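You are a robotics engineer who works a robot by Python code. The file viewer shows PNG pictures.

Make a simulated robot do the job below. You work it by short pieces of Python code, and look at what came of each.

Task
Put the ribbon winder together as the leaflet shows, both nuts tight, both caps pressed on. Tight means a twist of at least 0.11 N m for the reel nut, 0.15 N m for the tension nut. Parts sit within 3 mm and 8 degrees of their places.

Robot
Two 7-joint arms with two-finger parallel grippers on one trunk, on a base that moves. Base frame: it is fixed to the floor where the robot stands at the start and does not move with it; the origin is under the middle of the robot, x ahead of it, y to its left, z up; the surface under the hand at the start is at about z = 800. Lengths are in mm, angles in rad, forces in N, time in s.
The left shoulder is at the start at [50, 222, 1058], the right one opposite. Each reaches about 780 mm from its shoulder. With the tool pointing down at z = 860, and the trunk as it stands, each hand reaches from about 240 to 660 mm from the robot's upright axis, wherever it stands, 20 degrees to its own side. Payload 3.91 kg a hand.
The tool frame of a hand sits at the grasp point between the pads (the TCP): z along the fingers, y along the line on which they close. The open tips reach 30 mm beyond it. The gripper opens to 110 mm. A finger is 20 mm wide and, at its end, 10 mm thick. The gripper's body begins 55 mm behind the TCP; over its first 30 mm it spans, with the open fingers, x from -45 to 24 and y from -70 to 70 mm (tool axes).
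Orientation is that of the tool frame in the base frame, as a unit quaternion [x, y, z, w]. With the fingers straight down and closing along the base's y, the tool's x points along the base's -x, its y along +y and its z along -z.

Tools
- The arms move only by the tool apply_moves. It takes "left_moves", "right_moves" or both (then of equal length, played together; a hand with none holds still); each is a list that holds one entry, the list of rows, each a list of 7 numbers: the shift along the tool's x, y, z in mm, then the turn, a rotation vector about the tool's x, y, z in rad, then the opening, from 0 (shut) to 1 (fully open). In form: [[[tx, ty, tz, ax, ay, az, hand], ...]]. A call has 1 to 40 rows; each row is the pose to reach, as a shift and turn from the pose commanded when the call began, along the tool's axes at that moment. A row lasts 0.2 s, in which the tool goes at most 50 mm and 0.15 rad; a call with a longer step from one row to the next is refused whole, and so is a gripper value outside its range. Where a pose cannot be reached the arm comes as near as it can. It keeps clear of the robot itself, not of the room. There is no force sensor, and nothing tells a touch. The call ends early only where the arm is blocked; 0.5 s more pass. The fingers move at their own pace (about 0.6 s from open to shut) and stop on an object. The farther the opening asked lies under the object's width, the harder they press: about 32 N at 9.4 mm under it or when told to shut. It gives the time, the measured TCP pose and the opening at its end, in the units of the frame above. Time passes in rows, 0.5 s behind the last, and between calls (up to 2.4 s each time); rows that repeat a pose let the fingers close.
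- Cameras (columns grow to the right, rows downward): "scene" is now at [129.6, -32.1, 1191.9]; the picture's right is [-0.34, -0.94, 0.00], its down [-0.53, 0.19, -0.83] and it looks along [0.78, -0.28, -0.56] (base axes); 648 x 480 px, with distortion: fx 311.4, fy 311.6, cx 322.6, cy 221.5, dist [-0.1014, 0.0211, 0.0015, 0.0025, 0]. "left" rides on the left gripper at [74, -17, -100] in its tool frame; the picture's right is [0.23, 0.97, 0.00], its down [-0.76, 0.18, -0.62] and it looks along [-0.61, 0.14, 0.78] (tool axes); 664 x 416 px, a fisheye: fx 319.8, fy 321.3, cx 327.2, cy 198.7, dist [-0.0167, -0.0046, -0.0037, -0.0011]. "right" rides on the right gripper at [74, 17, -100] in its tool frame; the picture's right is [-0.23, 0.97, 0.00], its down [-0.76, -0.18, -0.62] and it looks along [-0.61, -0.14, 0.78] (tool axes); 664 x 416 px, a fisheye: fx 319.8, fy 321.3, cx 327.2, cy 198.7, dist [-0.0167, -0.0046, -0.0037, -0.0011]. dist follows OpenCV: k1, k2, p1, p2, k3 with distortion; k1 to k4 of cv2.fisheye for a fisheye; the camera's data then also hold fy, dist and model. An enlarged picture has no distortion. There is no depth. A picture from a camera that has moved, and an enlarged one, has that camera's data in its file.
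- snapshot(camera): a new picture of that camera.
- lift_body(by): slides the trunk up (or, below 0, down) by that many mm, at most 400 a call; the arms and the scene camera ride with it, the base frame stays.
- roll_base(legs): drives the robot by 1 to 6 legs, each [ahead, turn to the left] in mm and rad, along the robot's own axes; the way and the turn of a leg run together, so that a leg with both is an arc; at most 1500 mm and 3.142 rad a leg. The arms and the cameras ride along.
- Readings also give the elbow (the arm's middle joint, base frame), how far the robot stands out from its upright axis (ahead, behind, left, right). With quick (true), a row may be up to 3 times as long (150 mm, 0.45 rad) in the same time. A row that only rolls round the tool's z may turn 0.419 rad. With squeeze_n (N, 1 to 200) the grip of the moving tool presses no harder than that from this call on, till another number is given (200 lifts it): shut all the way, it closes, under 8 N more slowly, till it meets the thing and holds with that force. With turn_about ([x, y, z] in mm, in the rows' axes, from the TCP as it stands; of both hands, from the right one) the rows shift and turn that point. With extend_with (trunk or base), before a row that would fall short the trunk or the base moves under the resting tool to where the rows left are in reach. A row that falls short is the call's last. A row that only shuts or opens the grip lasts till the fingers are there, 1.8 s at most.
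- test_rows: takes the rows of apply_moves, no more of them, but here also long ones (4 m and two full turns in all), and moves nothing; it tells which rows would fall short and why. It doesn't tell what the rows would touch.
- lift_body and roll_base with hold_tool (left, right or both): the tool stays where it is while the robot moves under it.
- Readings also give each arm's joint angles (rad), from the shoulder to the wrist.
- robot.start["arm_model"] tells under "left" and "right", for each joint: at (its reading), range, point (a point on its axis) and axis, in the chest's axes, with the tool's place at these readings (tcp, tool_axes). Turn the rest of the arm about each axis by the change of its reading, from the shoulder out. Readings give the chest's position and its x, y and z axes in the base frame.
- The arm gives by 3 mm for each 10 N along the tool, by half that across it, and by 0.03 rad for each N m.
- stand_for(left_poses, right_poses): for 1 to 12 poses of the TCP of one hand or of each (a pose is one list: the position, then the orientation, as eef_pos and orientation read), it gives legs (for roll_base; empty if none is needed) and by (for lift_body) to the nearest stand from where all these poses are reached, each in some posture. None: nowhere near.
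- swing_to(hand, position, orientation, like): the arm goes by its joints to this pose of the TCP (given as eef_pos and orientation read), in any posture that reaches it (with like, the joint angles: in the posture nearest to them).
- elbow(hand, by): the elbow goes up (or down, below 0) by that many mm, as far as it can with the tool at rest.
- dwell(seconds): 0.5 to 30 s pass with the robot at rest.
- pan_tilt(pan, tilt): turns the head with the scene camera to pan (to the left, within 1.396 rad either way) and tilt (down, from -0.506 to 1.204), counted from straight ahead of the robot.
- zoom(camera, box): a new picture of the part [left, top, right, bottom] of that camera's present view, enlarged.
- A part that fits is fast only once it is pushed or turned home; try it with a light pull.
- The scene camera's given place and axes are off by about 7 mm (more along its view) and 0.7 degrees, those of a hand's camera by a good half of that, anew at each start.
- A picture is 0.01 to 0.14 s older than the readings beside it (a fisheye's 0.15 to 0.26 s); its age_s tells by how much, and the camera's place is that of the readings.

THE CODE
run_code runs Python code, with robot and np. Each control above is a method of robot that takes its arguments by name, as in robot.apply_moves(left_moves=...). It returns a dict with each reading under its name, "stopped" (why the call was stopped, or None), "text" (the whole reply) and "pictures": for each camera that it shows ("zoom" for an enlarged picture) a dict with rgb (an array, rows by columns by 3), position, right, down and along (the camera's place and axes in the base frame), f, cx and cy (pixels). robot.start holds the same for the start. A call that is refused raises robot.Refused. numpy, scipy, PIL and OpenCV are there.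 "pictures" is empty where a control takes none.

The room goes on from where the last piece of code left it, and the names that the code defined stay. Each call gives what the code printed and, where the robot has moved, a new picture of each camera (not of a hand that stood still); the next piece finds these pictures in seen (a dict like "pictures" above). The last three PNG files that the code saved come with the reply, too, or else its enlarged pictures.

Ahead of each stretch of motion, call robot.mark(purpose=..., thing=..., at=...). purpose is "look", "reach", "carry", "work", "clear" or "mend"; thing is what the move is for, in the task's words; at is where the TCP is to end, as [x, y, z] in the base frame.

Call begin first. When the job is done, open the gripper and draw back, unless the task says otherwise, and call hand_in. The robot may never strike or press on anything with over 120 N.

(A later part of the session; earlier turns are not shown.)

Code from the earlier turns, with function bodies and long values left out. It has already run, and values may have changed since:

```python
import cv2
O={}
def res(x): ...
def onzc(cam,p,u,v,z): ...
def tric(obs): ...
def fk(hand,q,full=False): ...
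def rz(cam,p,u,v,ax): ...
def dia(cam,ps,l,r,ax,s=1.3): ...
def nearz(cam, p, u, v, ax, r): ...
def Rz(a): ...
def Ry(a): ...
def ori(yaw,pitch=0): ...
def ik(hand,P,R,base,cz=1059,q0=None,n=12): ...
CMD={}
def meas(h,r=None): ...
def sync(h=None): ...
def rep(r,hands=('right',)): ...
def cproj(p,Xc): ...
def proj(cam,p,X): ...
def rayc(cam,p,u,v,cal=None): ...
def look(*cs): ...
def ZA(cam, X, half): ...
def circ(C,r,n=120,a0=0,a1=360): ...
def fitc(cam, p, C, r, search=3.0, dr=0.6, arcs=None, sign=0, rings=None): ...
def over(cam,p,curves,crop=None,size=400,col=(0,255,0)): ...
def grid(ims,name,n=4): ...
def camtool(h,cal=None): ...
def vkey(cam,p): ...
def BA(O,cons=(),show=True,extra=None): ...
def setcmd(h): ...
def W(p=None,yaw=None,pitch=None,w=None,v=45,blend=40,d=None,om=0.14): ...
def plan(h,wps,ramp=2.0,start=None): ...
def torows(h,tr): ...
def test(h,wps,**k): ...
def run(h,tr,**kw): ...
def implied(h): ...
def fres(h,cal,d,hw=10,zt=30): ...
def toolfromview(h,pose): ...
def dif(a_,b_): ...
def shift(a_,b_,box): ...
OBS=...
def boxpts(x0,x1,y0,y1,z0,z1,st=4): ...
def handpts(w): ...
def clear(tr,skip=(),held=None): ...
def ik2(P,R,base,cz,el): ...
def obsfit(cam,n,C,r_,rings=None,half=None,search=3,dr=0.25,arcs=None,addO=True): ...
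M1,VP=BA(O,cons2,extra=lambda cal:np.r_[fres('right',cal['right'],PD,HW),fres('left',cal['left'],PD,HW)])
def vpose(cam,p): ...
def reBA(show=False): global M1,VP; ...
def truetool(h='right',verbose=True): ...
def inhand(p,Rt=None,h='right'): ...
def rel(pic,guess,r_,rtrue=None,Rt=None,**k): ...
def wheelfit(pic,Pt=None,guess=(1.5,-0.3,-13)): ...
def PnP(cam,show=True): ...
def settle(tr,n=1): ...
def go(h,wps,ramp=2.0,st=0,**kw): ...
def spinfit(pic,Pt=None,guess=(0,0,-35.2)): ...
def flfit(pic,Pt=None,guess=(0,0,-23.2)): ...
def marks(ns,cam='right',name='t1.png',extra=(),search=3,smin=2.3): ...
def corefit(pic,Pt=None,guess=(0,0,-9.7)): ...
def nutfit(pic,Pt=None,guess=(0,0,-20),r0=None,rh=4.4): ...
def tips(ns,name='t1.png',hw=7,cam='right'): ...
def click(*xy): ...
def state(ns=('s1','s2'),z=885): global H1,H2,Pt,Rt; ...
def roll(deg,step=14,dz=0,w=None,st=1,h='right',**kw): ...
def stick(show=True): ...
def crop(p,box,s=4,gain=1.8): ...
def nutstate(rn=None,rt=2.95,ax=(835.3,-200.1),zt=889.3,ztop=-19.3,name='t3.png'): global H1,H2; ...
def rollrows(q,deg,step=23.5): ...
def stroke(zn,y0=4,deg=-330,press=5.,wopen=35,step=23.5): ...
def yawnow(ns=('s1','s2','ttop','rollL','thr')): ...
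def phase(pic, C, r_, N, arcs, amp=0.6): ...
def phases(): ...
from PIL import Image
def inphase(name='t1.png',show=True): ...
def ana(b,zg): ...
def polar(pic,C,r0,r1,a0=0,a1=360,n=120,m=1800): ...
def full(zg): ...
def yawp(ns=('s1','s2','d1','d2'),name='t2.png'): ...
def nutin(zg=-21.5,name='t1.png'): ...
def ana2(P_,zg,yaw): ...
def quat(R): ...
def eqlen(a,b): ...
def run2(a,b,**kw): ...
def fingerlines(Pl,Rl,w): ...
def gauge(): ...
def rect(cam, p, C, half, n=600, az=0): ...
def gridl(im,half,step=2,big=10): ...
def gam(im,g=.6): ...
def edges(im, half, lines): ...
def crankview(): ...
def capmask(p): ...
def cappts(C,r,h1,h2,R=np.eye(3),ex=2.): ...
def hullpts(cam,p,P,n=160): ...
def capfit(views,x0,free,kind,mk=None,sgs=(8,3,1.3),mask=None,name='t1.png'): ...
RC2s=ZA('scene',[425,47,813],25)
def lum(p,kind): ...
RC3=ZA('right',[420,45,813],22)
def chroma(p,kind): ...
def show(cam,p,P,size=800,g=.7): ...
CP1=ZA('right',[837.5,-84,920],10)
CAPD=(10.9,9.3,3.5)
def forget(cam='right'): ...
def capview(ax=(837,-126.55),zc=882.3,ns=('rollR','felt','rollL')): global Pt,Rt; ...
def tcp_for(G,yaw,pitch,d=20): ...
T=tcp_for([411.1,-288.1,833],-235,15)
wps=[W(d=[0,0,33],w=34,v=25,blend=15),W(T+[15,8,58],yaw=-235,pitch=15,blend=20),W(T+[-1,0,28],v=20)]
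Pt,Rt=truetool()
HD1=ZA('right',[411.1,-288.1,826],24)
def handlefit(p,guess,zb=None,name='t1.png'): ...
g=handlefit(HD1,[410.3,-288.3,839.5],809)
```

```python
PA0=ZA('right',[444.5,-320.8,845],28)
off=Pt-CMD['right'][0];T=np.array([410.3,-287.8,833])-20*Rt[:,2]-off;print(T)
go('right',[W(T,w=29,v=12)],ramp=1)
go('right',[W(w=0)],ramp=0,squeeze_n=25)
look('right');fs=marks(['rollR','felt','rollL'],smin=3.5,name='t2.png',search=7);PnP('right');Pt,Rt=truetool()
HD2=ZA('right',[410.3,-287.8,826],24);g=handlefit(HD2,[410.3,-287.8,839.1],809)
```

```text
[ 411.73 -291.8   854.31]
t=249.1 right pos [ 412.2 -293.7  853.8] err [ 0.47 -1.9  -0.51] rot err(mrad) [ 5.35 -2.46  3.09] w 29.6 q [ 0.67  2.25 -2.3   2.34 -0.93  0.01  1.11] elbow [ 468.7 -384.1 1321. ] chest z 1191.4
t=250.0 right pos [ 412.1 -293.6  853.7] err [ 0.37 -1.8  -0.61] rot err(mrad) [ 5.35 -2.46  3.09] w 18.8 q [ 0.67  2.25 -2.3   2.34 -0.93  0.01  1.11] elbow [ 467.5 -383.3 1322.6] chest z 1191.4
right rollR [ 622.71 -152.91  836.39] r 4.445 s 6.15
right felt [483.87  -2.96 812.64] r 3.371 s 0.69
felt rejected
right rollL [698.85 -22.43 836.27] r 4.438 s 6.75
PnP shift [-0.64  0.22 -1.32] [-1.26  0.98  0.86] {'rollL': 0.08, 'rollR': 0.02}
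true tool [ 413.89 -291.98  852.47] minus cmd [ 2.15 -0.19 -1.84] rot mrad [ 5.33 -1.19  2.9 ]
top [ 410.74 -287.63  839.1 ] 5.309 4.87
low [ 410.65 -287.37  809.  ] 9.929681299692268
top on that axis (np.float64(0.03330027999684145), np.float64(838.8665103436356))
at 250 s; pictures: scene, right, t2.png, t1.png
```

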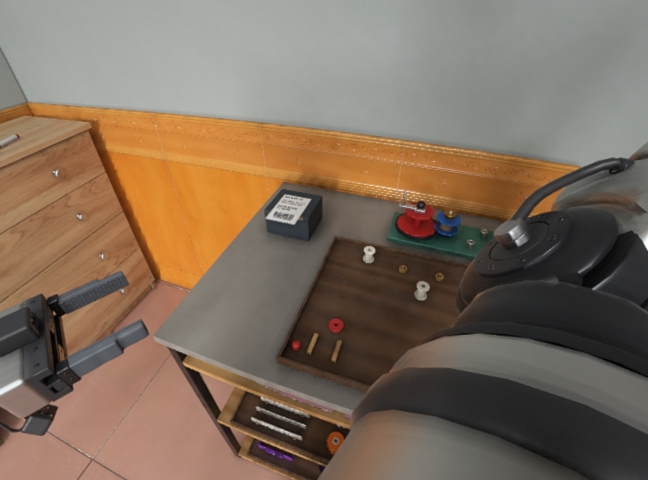

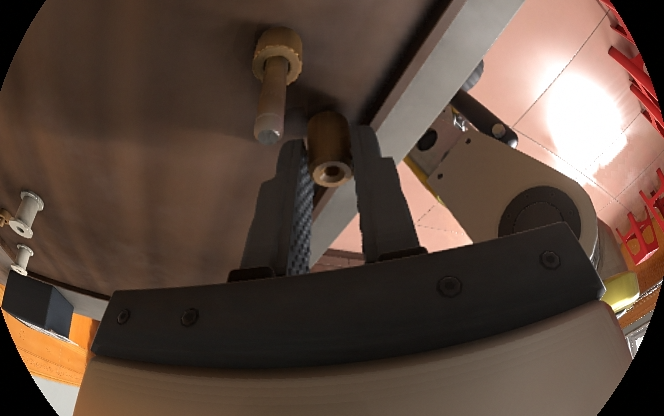

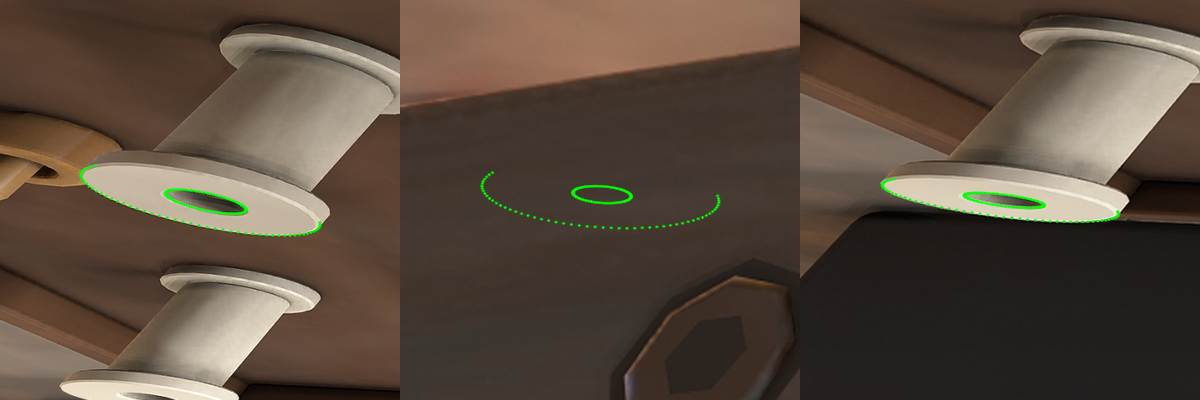

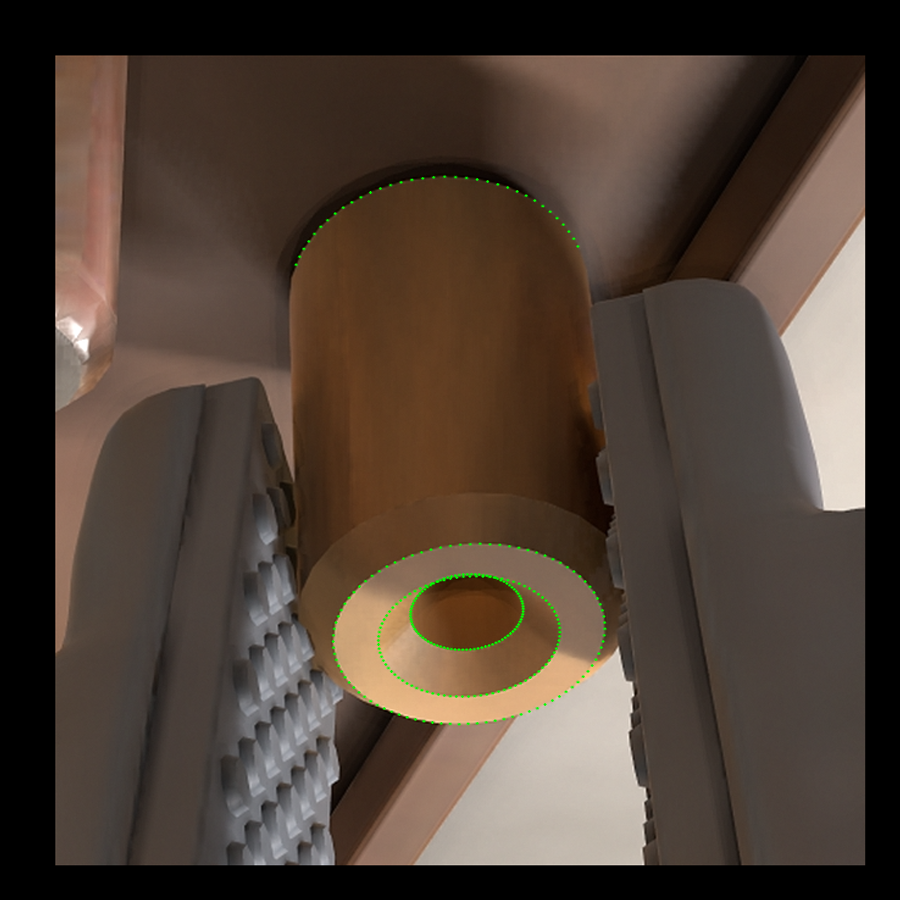

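```python
HB=Rt.T@(np.array([410.65,-287.4,807])-Pt);HA=Rt.T@[0,0,1.];print(HB,HA)
g=fitc('right',CP1,[837.5,-84.2,922.9],2.0,search=2,dr=.6);print(g['C'],g['r'],rz('right',CP1,*g['uv'],np.array([837.5,-84.2])));I1=over('right',CP1,g['draw'],size=500)
M1['cpin']=np.array([837.4,-84.2,922.9]);OBS.pop('handle',None)
def cmd_for(X,inh,yaw,pitch,off): return np.array(X,float)-ori(yaw,pitch)@inh-off
T=cmd_for(M1['cpin']+[0,0,4],HB,-275,15,[1.4,1.9,-.6]);print(T)
heldh=np.array([HB+HA*z_+[10*np.cos(a_),10*np.sin(a_),0] for z_ in(0,16,32) for a_ in np.linspace(0,6.283,12)])
wps=[W(d=[0,0,50],v=25,blend=25),W(T+[-14,-6,22],yaw=-275,blend=16),W(T,v=12)]
tr=plan('right',wps);clear(tr,held=heldh);test('right',wps)
robot.mark(purpose='carry',thing='wooden handle, onto the crank pin',at=[float(x) for x in T+[1.4,1.9,-45]])
go('right',wps,st=2)
look('scene','right');fs=marks(['rollR','felt','rollL','thr','s1'],smin=3.5,name='t2.png',search=7);PnP('right');Pt,Rt=truetool();print('handle bottom',Pt+Rt@HB,'axis',Rt@HA)
z=ZA('right',[837.4,-84.2,915],45);zs=ZA('scene',[837.4,-84.2,920],35)
grid([gam(over('right',z,[circ(np.array([837.4,-84.2,882.3]),3,16),circ(np.array([837.4,-84.2,900]),3,16),circ(Pt+Rt@(HB+2*HA),9.95,40),circ(Pt+Rt@(HB+32*HA),8,40)],size=800)),cv2.resize(zs['rgb'],(1080,800))],'t1.png');Image.fromarray(I1).save('t3.png')
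```

```text
[ 6.51  0.19 45.35] [-0.26 -0.   -0.96]
[837.28 -83.29 922.9 ] 1.7945140037505625 (np.float64(0.2531803272355313), np.float64(923.6626114213061))
[835.71 -91.54 972.99]
clearance [('cpinN', 7.2), ('pinA', 26.3), ('hA', 31.1), ('p1', 34.2), ('crankA', 41.9)]
16 rows
every row is in reach
t=253.9 right pos [835.7 -90.5 972.8] err [-0.01  1.04 -0.19] rot err(mrad) [ 3.45 -2.99 11.29] w 18.7 q [-0.56  1.76 -0.02  0.83 -0.79  1.15  2.01] elbow [ 571.2 -244.7 1229.9] chest z 1193.1
rollR out of view
right felt [493.01 -10.55 812.64] r 3.377 s 5.71
right rollL [692.56 -30.72 836.27] r 4.39 s 7.37
thr out of view
s1 out of view
PnP shift [ 0.12 -0.01  0.43] [ 0.31  0.99 -0.69] {'felt': 0.08, 'rollL': 0.03}
true tool [836.61 -90.35 972.99] minus cmd [0.89 1.19 0.01] rot mrad [ 1.41 -2.74  9.85]
handle bottom [836.96 -84.84 927.51] axis [0. 0. 1.]
at 254 s; pictures: scene, right, t2.png, t1.png, t3.png
```

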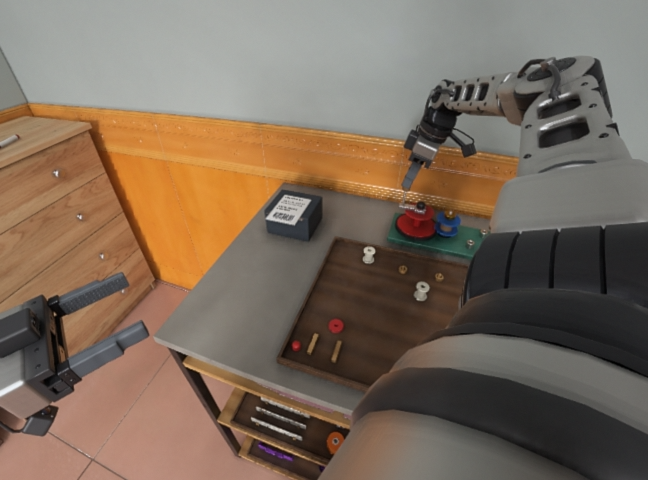

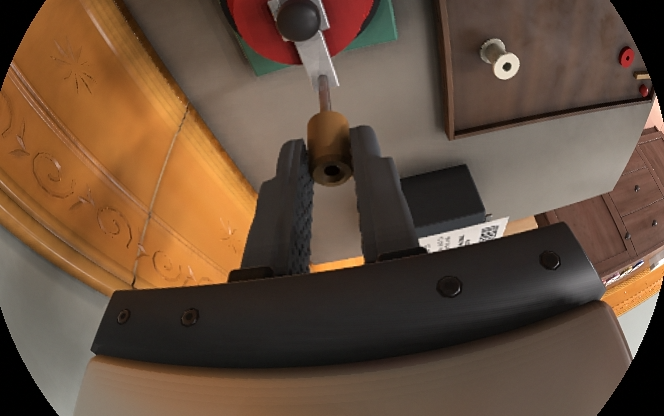

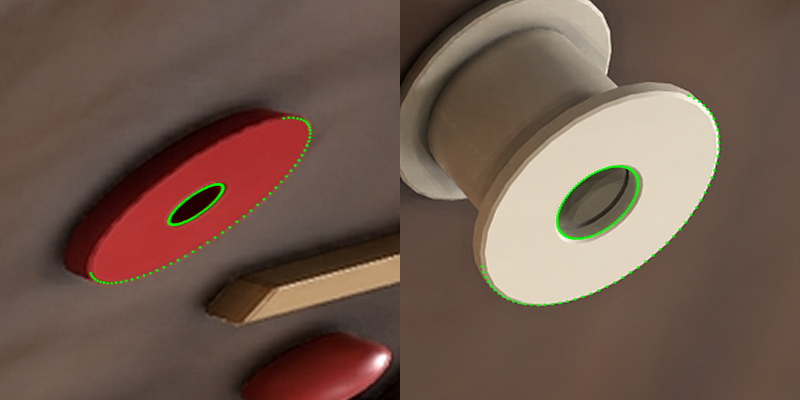

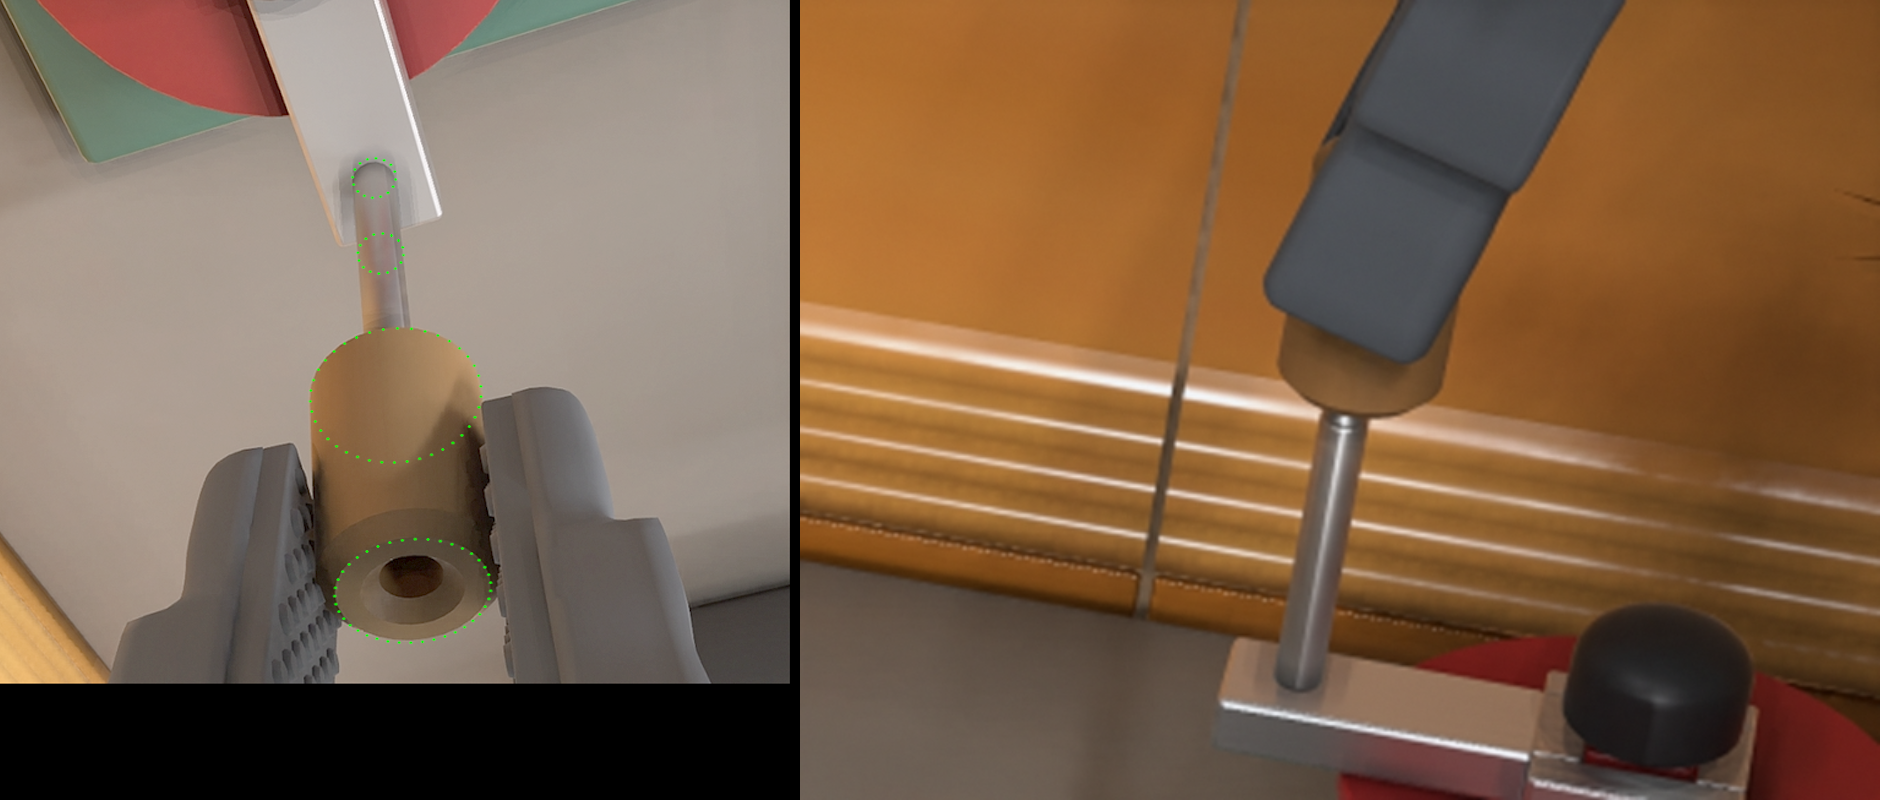

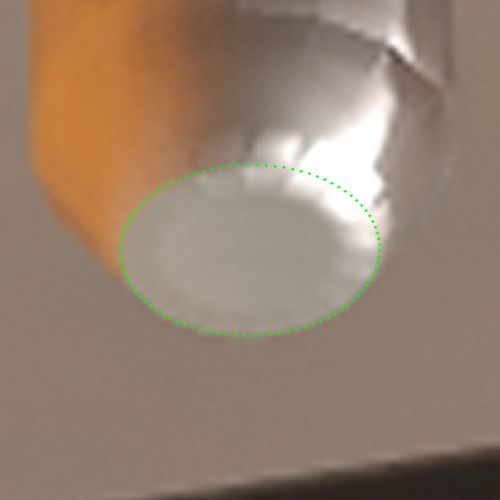

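```python
zs=ZA('scene',[837,-126.5,890],18);zr=ZA('right',[837,-126.5,890],22);zl=ZA('left',[837,-126.5,890],25) if False else None
ims=[]
for zb in (883.3,887.5):
    ims+= [show('scene',zs,cappts(np.array([837,-126.55,zb]),*CAPD),size=600),show('right',zr,cappts(np.array([837,-126.55,zb]),*CAPD),size=600)]
grid(ims,'t1.png',2)
sq=lambda c,h,z:np.array([[c[0]+a*h,c[1]+b*h,z] for a,b in [(t,s) for t in np.linspace(-1,1,12) for s in(-1,1)]+[(s,t) for t in np.linspace(-1,1,12) for s in(-1,1)]])
Image.fromarray(gam(over('scene',zs,[sq((837,-126.55),12.75,882.3),sq((837,-126.55),6.5,882.7)],size=900),.8)).save('t2.png')
```

```text
at 254 s; pictures: t1.png, t2.png
```

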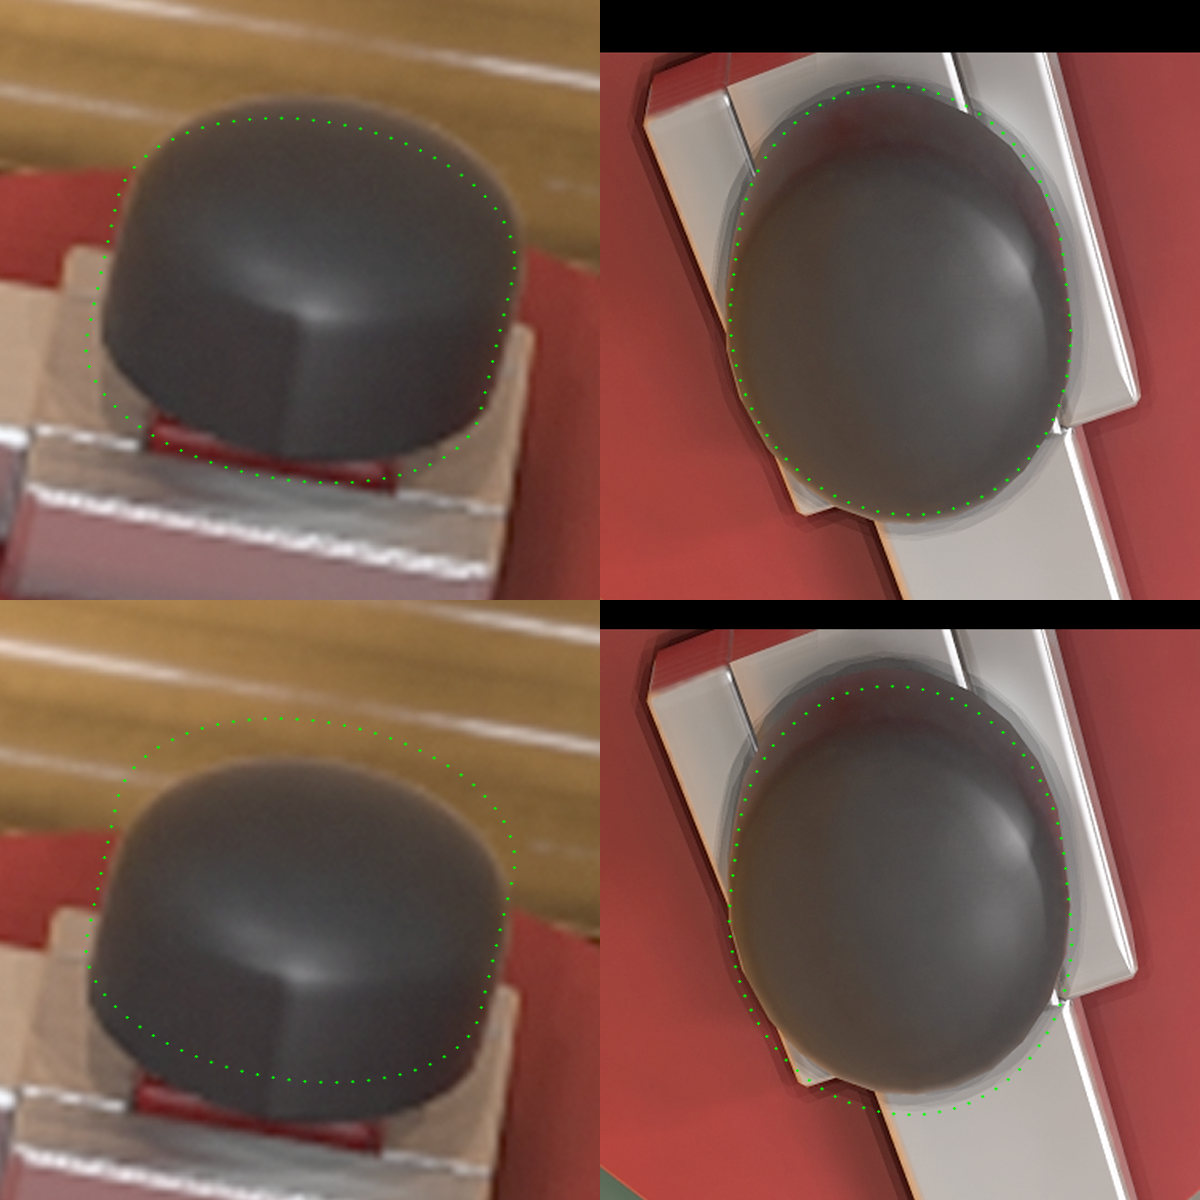

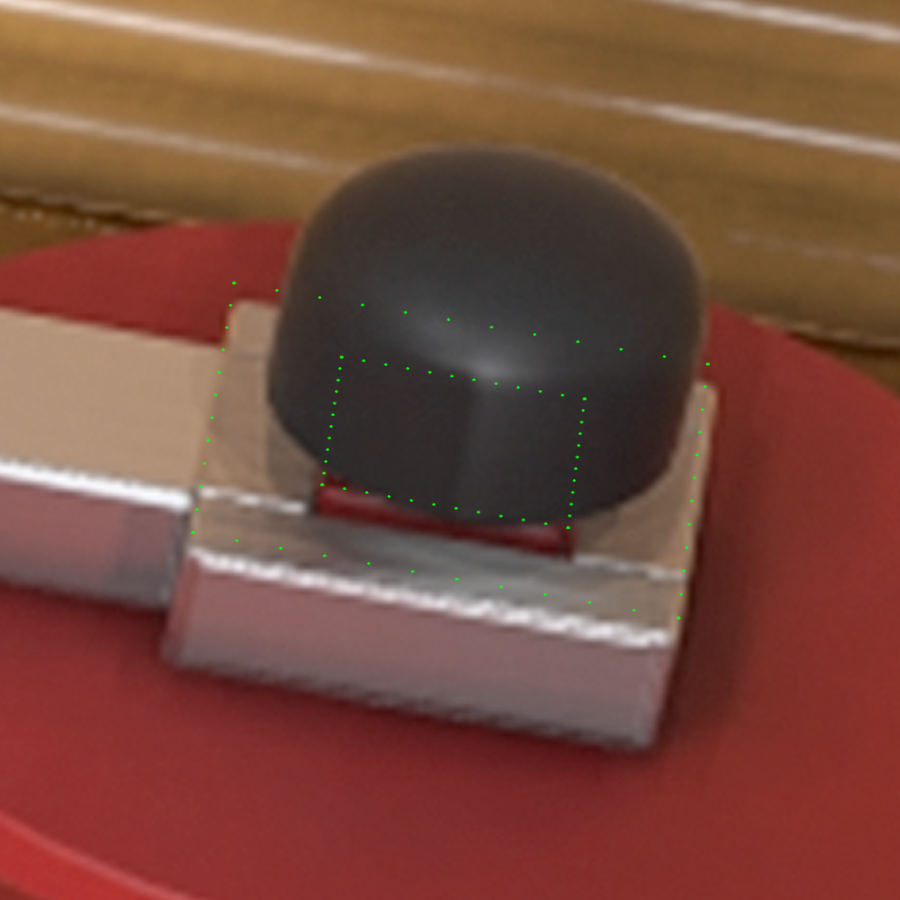

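```python
a_=np.array(Image.open('l3.png').convert('RGB'));b_=np.array(Image.open('l2.png').convert('RGB'))
c1=cv2.resize(a_[85:235,420:570],(900,900),interpolation=cv2.INTER_CUBIC);c2=cv2.resize(b_[370:520,900:1050],(900,900),interpolation=cv2.INTER_CUBIC)
grid([gam(c1,.7),gam(c2,.7)],'t1.png')
```

```text
at 254 s; pictures: t1.png
```

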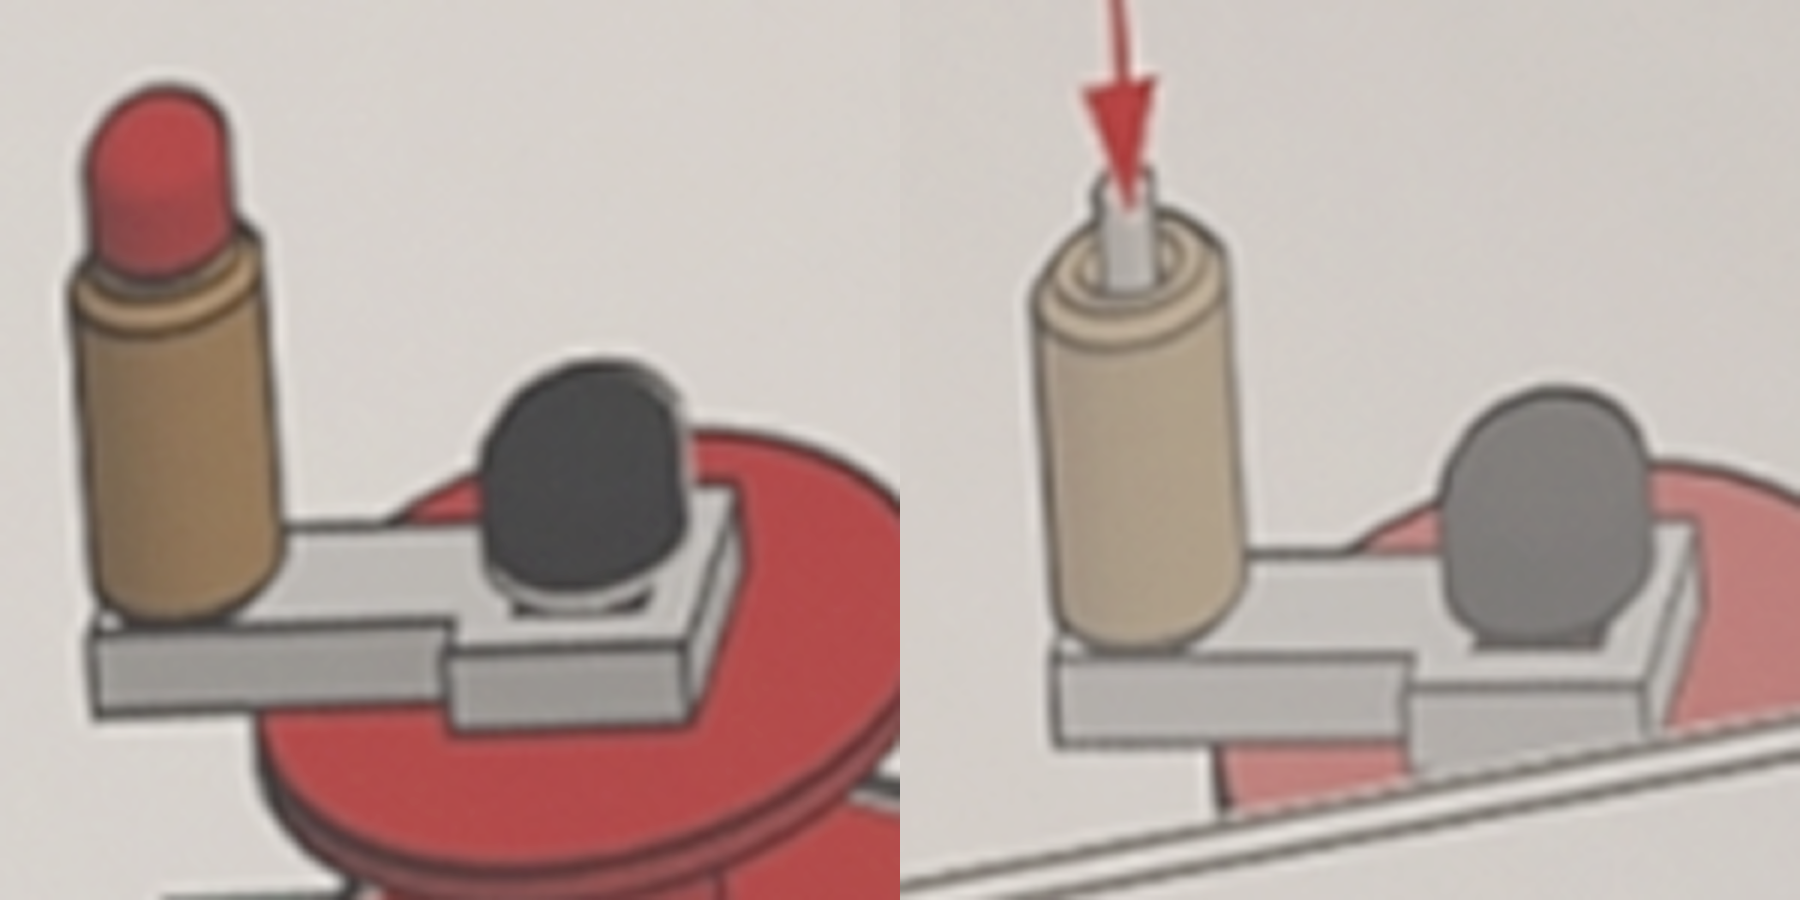

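```python
M1['cpin']=np.array([837.35,-83.6,923.1])
go('right',[W(d=[0.4,1.2,-2],v=3,blend=0),W(d=[0,0,-8],v=4,blend=0),W(d=[0,0,-35.0],v=9)],ramp=1,st=2)
look('scene','right');fs=marks(['felt','rollL','rollR'],smin=3.5,name='t2.png',search=7);PnP('right');Pt,Rt=truetool();print('handle bottom',Pt+Rt@HB,'axis',Rt@HA)
z=ZA('right',[837.4,-83.6,900],32);zs=ZA('scene',[837.4,-90,900],35)
grid([gam(over('right',z,[circ(M1['cpin'],1.8,16),circ(Pt+Rt@(HB+2*HA),9.95,40),circ(Pt+Rt@(HB+32*HA),8,40)],size=800)),cv2.resize(zs['rgb'],(1080,800))],'t1.png')
```

```text
t=256.0 right pos [836.9 -88.6 928.9] err [0.79 1.74 0.91] rot err(mrad) [ 3.45 -2.99 11.29] w 18.7 q [-0.94  1.78  0.17  0.78 -0.6   1.05  1.92] elbow [ 578.2 -229.4 1215.1] chest z 1193.1
right felt [493.1   -8.   812.64] r 3.392 s 5.67
right rollL [693.   -28.92 836.27] r 4.405 s 7.53
rollR out of view
PnP shift [-0.23 -1.31  0.35] [-0.45  0.38  1.54] {'felt': 0.07, 'rollL': 0.02}
true tool [837.02 -89.61 928.98] minus cmd [0.91 0.73 0.99] rot mrad [ 2.04 -2.9   9.41]
handle bottom [837.39 -84.08 883.5 ] axis [0. 0. 1.]
at 256 s; pictures: scene, right, t2.png, t1.png
```

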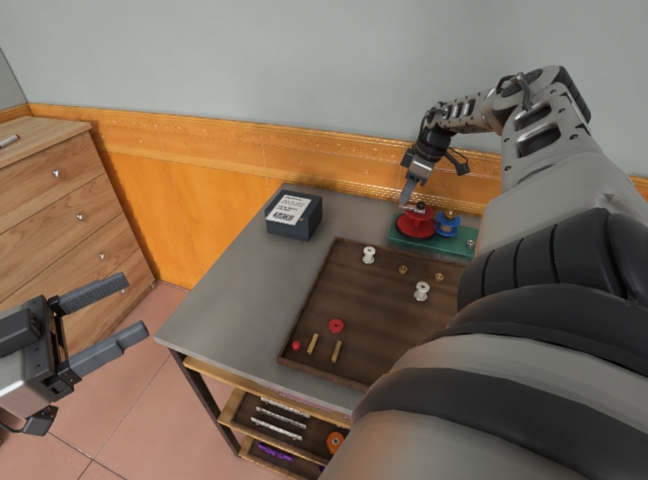

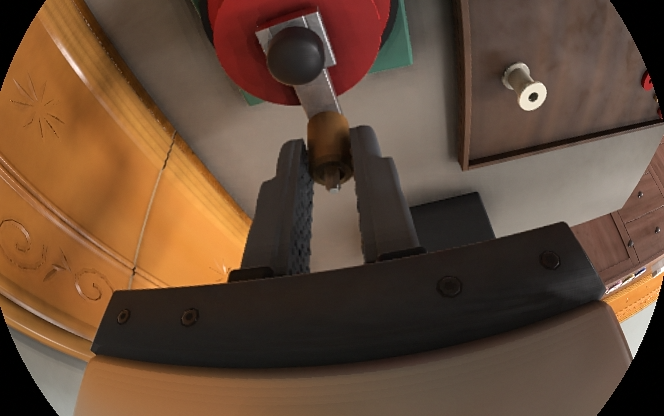

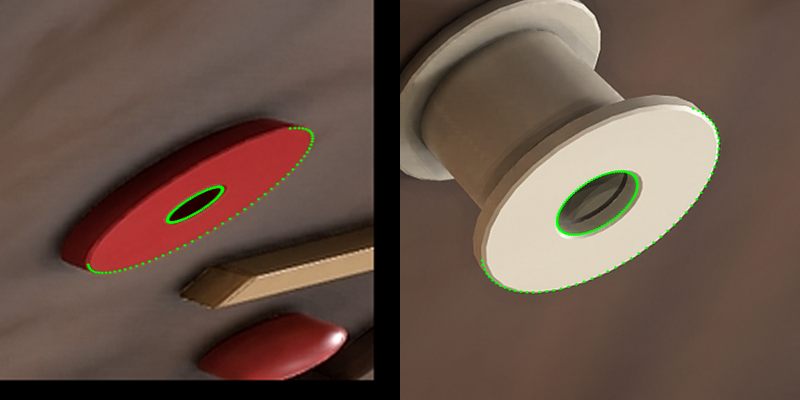

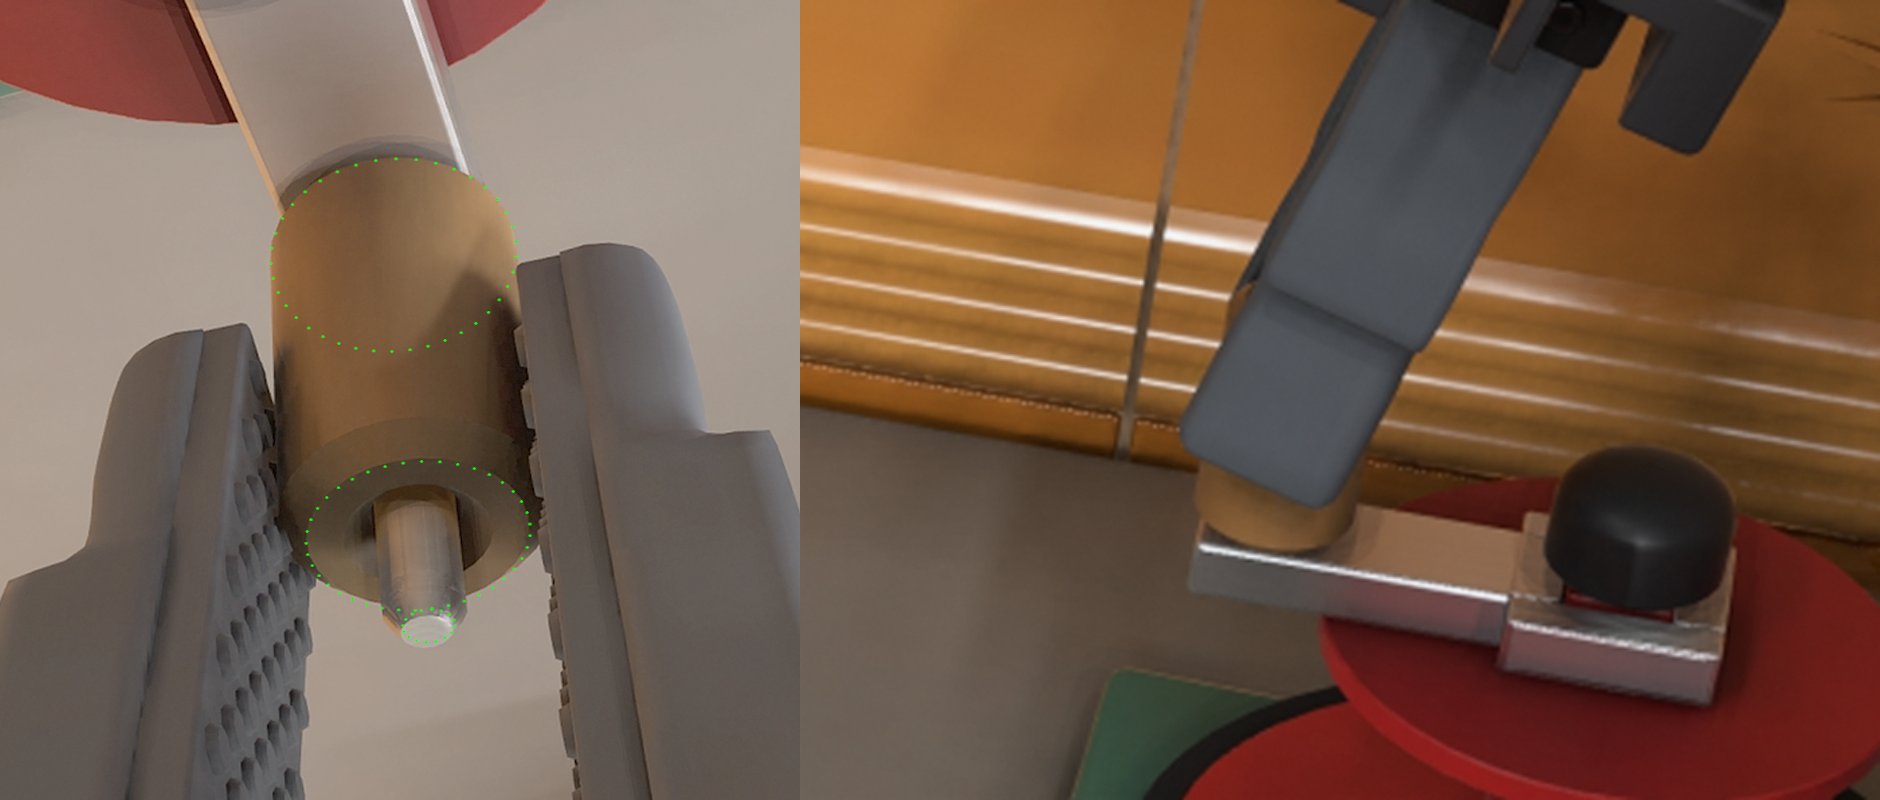

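```python
robot.mark(purpose='clear',thing='wooden handle',at=[836,-90,975])
go('right',[W(d=[0,0.3,-1.0],v=3,blend=0),W(d=[0,0,0.01],w=28)],ramp=0,st=1)
look('scene','right');fs=marks(['felt','rollL'],smin=3.5,name='t2.png',search=7);PnP('right');Pt,Rt=truetool()
z=ZA('right',[837.4,-83.6,920],10);g=fitc('right',z,M1['cpin'],1.8,search=1.5,dr=.15);print('pin tip',g['C']);CP2=z;gh=handlefit(ZA('right',[837.4,-83.6,905],24),[837.4,-83.6,914.3],None,'t3.png')
RC4s=ZA('scene',[420,45,813],30)
xr=capfit([('right',RC3),('scene',RC4s),('scene',RC2s)],[419,45,807,8,9,4],[0,1,3,4,5],'red',sgs=(10,4,1.5))
Image.fromarray(np.hstack([gridl(rect('scene',ZA('scene',[425,35,813],50),[425,35,816],45,800),45,5),gridl(rect('right',RC3,[425,35,816],45,800),45,5)])).save('t2.png')
```

```text
t=257.0 right pos [835.9 -88.2 927.7] err [-0.21  1.84  0.7 ] rot err(mrad) [ 3.45 -2.99 11.29] w 27.6 q [-0.95  1.78  0.17  0.77 -0.6   1.04  1.92] elbow [ 576.4 -228.1 1215.7] chest z 1193.1
right felt [490.62  -9.24 812.64] r 3.4 s 5.57
right rollL [691.36 -29.76 836.27] r 4.415 s 7.62
PnP shift [ 0.58 -0.11 -0.32] [-0.11 -0.03 -0.25] {'felt': 0.02, 'rollL': 0.01}
true tool [836.95 -89.01 927.05] minus cmd [0.84 1.03 0.05] rot mrad [ 1.59 -2.29 10.72]
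pin tip [837.44 -83.23 923.1 ]
top [837.36 -83.18 914.3 ] 5.291 2.26
cap [427.91  45.33 807.     7.17   9.16   4.25]
at 257 s; pictures: scene, right, t3.png, t1.png, t2.png
```

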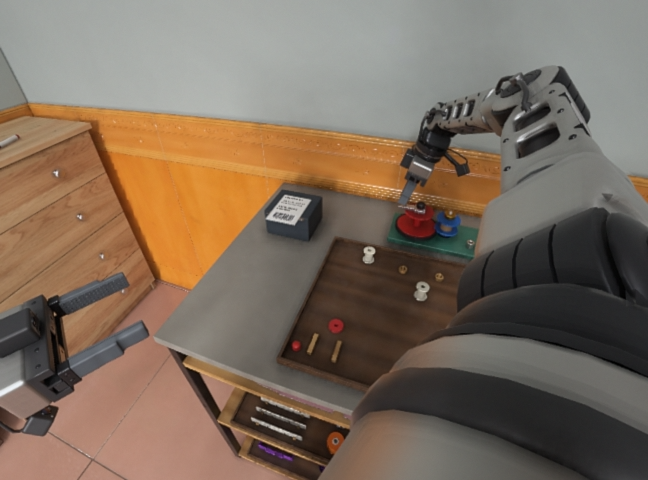

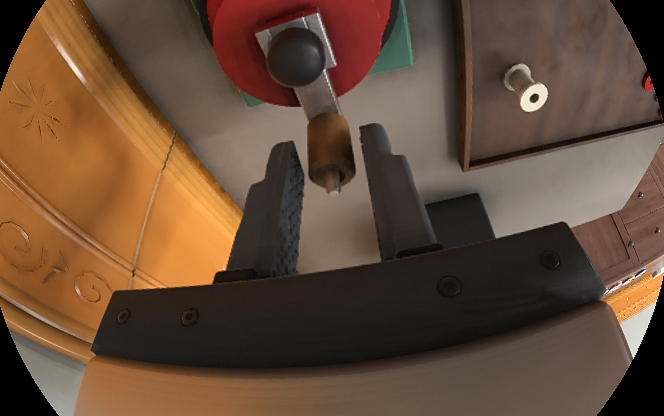

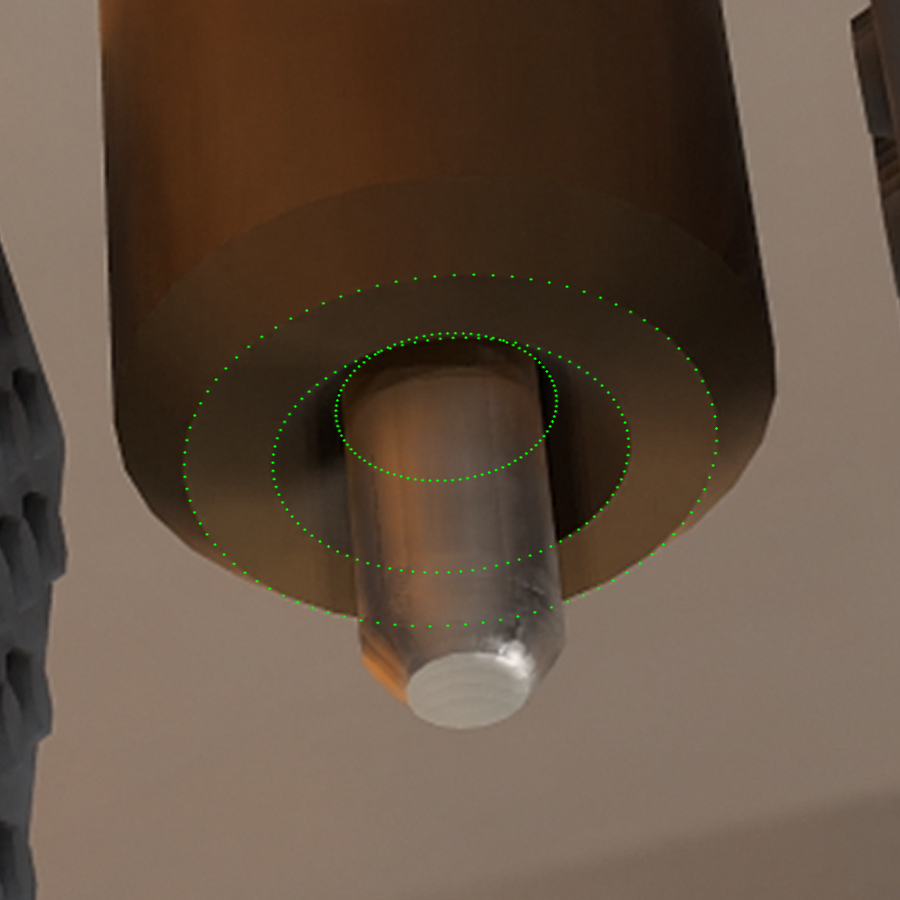

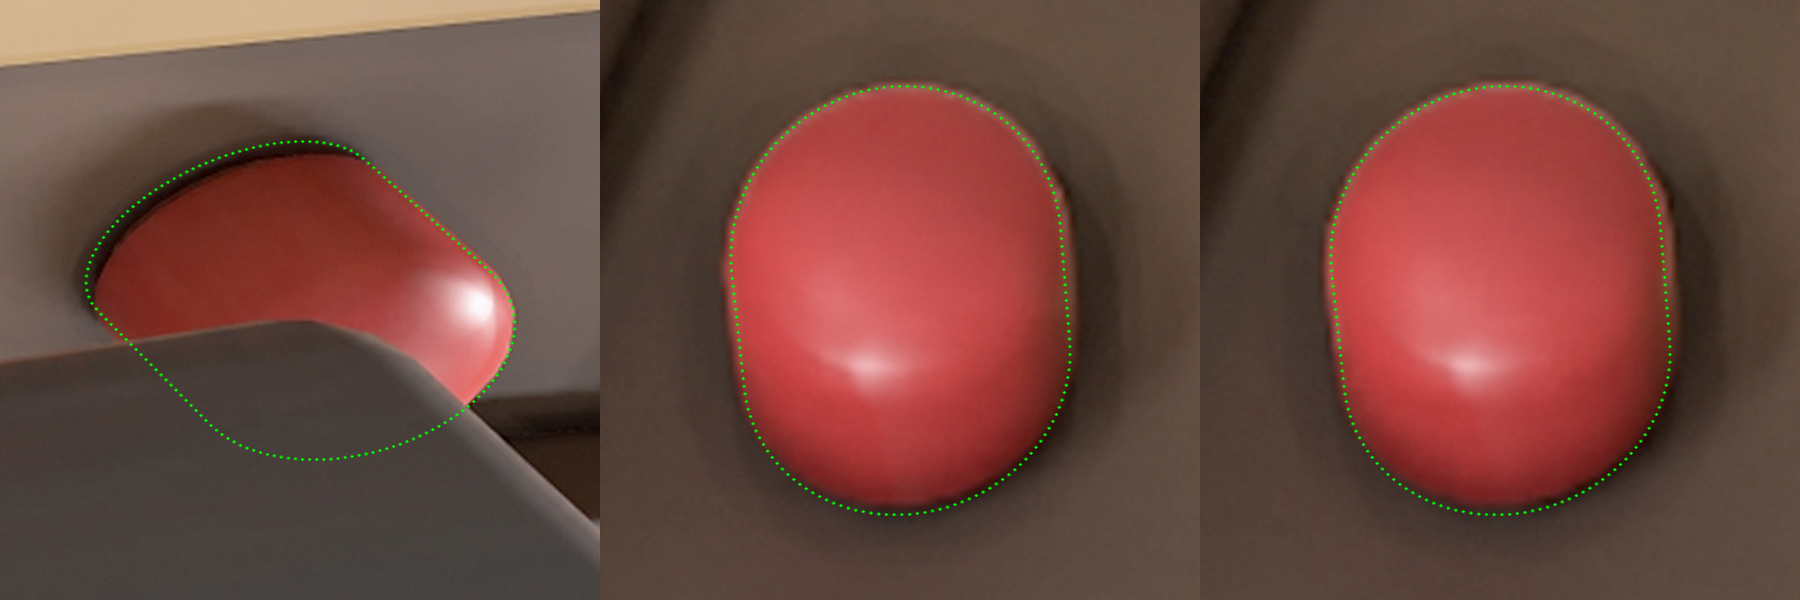

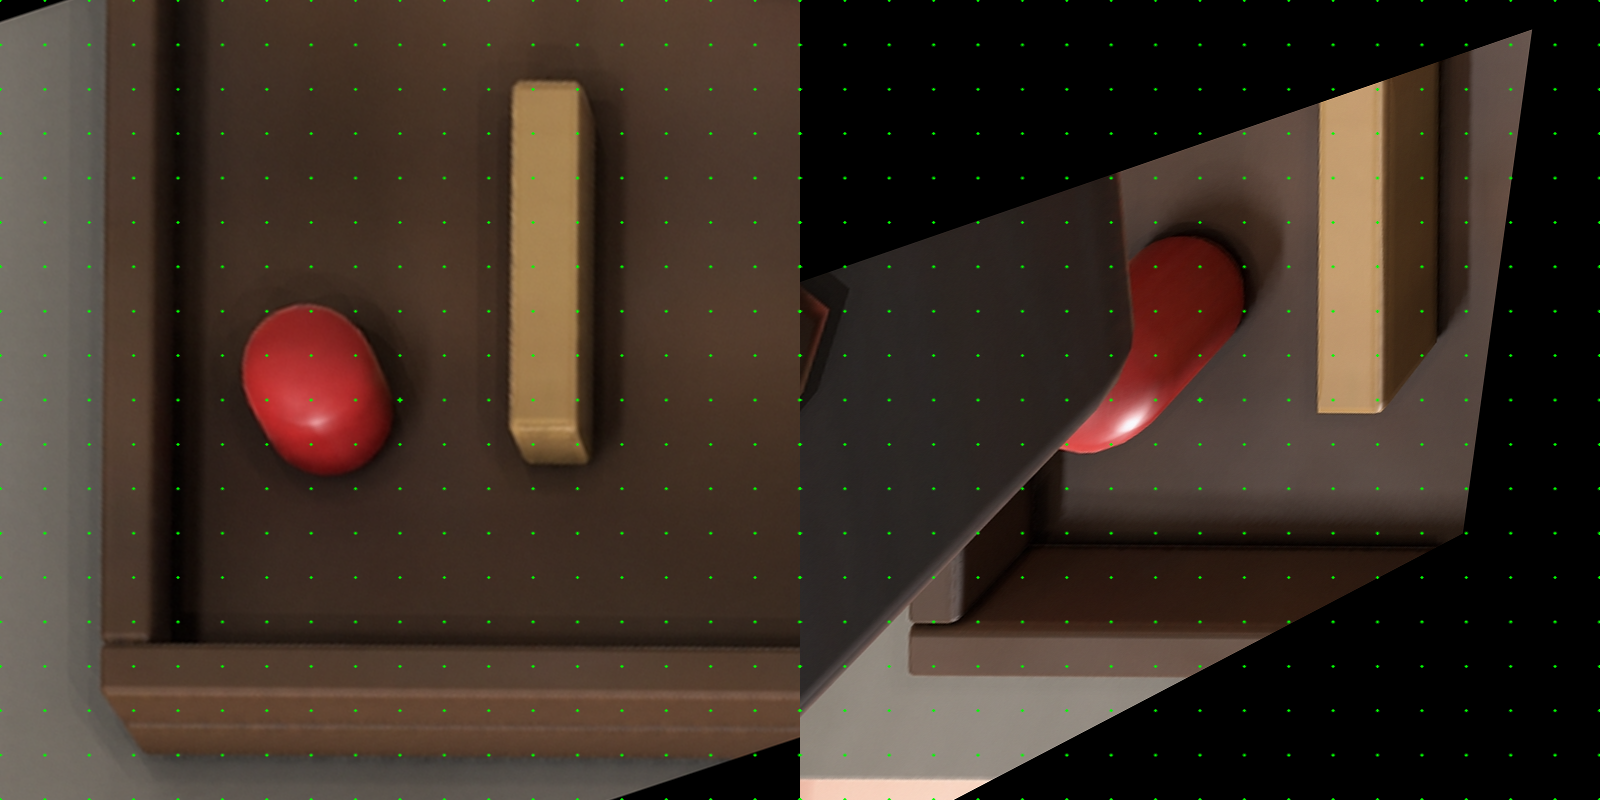

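```python
M1['cpin']=np.array([837.4,-83.35,923.1]);OBS['cpinN']=(837.4,-83.4,3,923.3);OBS['handleN']=(837.4,-83.4,10,914.5);OBS['rcap']=(427.9,45.3,7.4,820.5)
wps=[W(d=[-1,-6,42],v=25,blend=18),W([445,38,900],yaw=-99,pitch=0,w=24,blend=20),W([427.2,45.8,862],yaw=-97,v=20)]
tr=plan('right',wps);clear(tr);test('right',wps)
robot.mark(purpose='reach',thing='red cap',at=[427.9,45.3,838.5])
go('right',wps,st=2)
look('scene','right');fs=marks(['felt','rollL','rollR'],smin=3.5,name='t2.png',search=7);PnP('right');Pt,Rt=truetool()
RC5=ZA('right',[427.9,45.3,813],14)
xr=capfit([('right',RC5)],[427.9,45.3,807,7.3,9.1,4.2],[0,1,3,4],'red',sgs=(6,1.5))
```

```text
clearance [('handleN', 3.2), ('cpinN', 7.2), ('rcap', 12.1), ('crankA', 18.7), ('p1', 24.3)]
27 rows
every row is in reach
t=262.9 right pos [426.   45.8 861.4] err [-1.2  0.  -0.6] rot err(mrad) [ 3.98 -4.49  6.16] w 24.1 q [-1.07  2.26  0.36  2.18 -1.79  0.74  0.96] elbow [ 555.5  -96.  1268.5] chest z 1191.2
right felt [492.8   -9.81 812.64] r 3.427 s 5.53
rollL out of view
right rollR [ 627.45 -153.96  836.39] r 4.25 s 1.7
rollR rejected
PnP shift [-0.84 -0.   -0.24] [ 0.07  0.29 -0.23] {'felt': 0.01}
true tool [426.83  44.23 861.23] minus cmd [-0.37 -1.57 -0.77] rot mrad [ 2.59 -1.53  5.72]
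cap [427.79  44.84 807.     7.6    7.48   4.2 ]
at 263 s; pictures: scene, right, t2.png, t1.png
```

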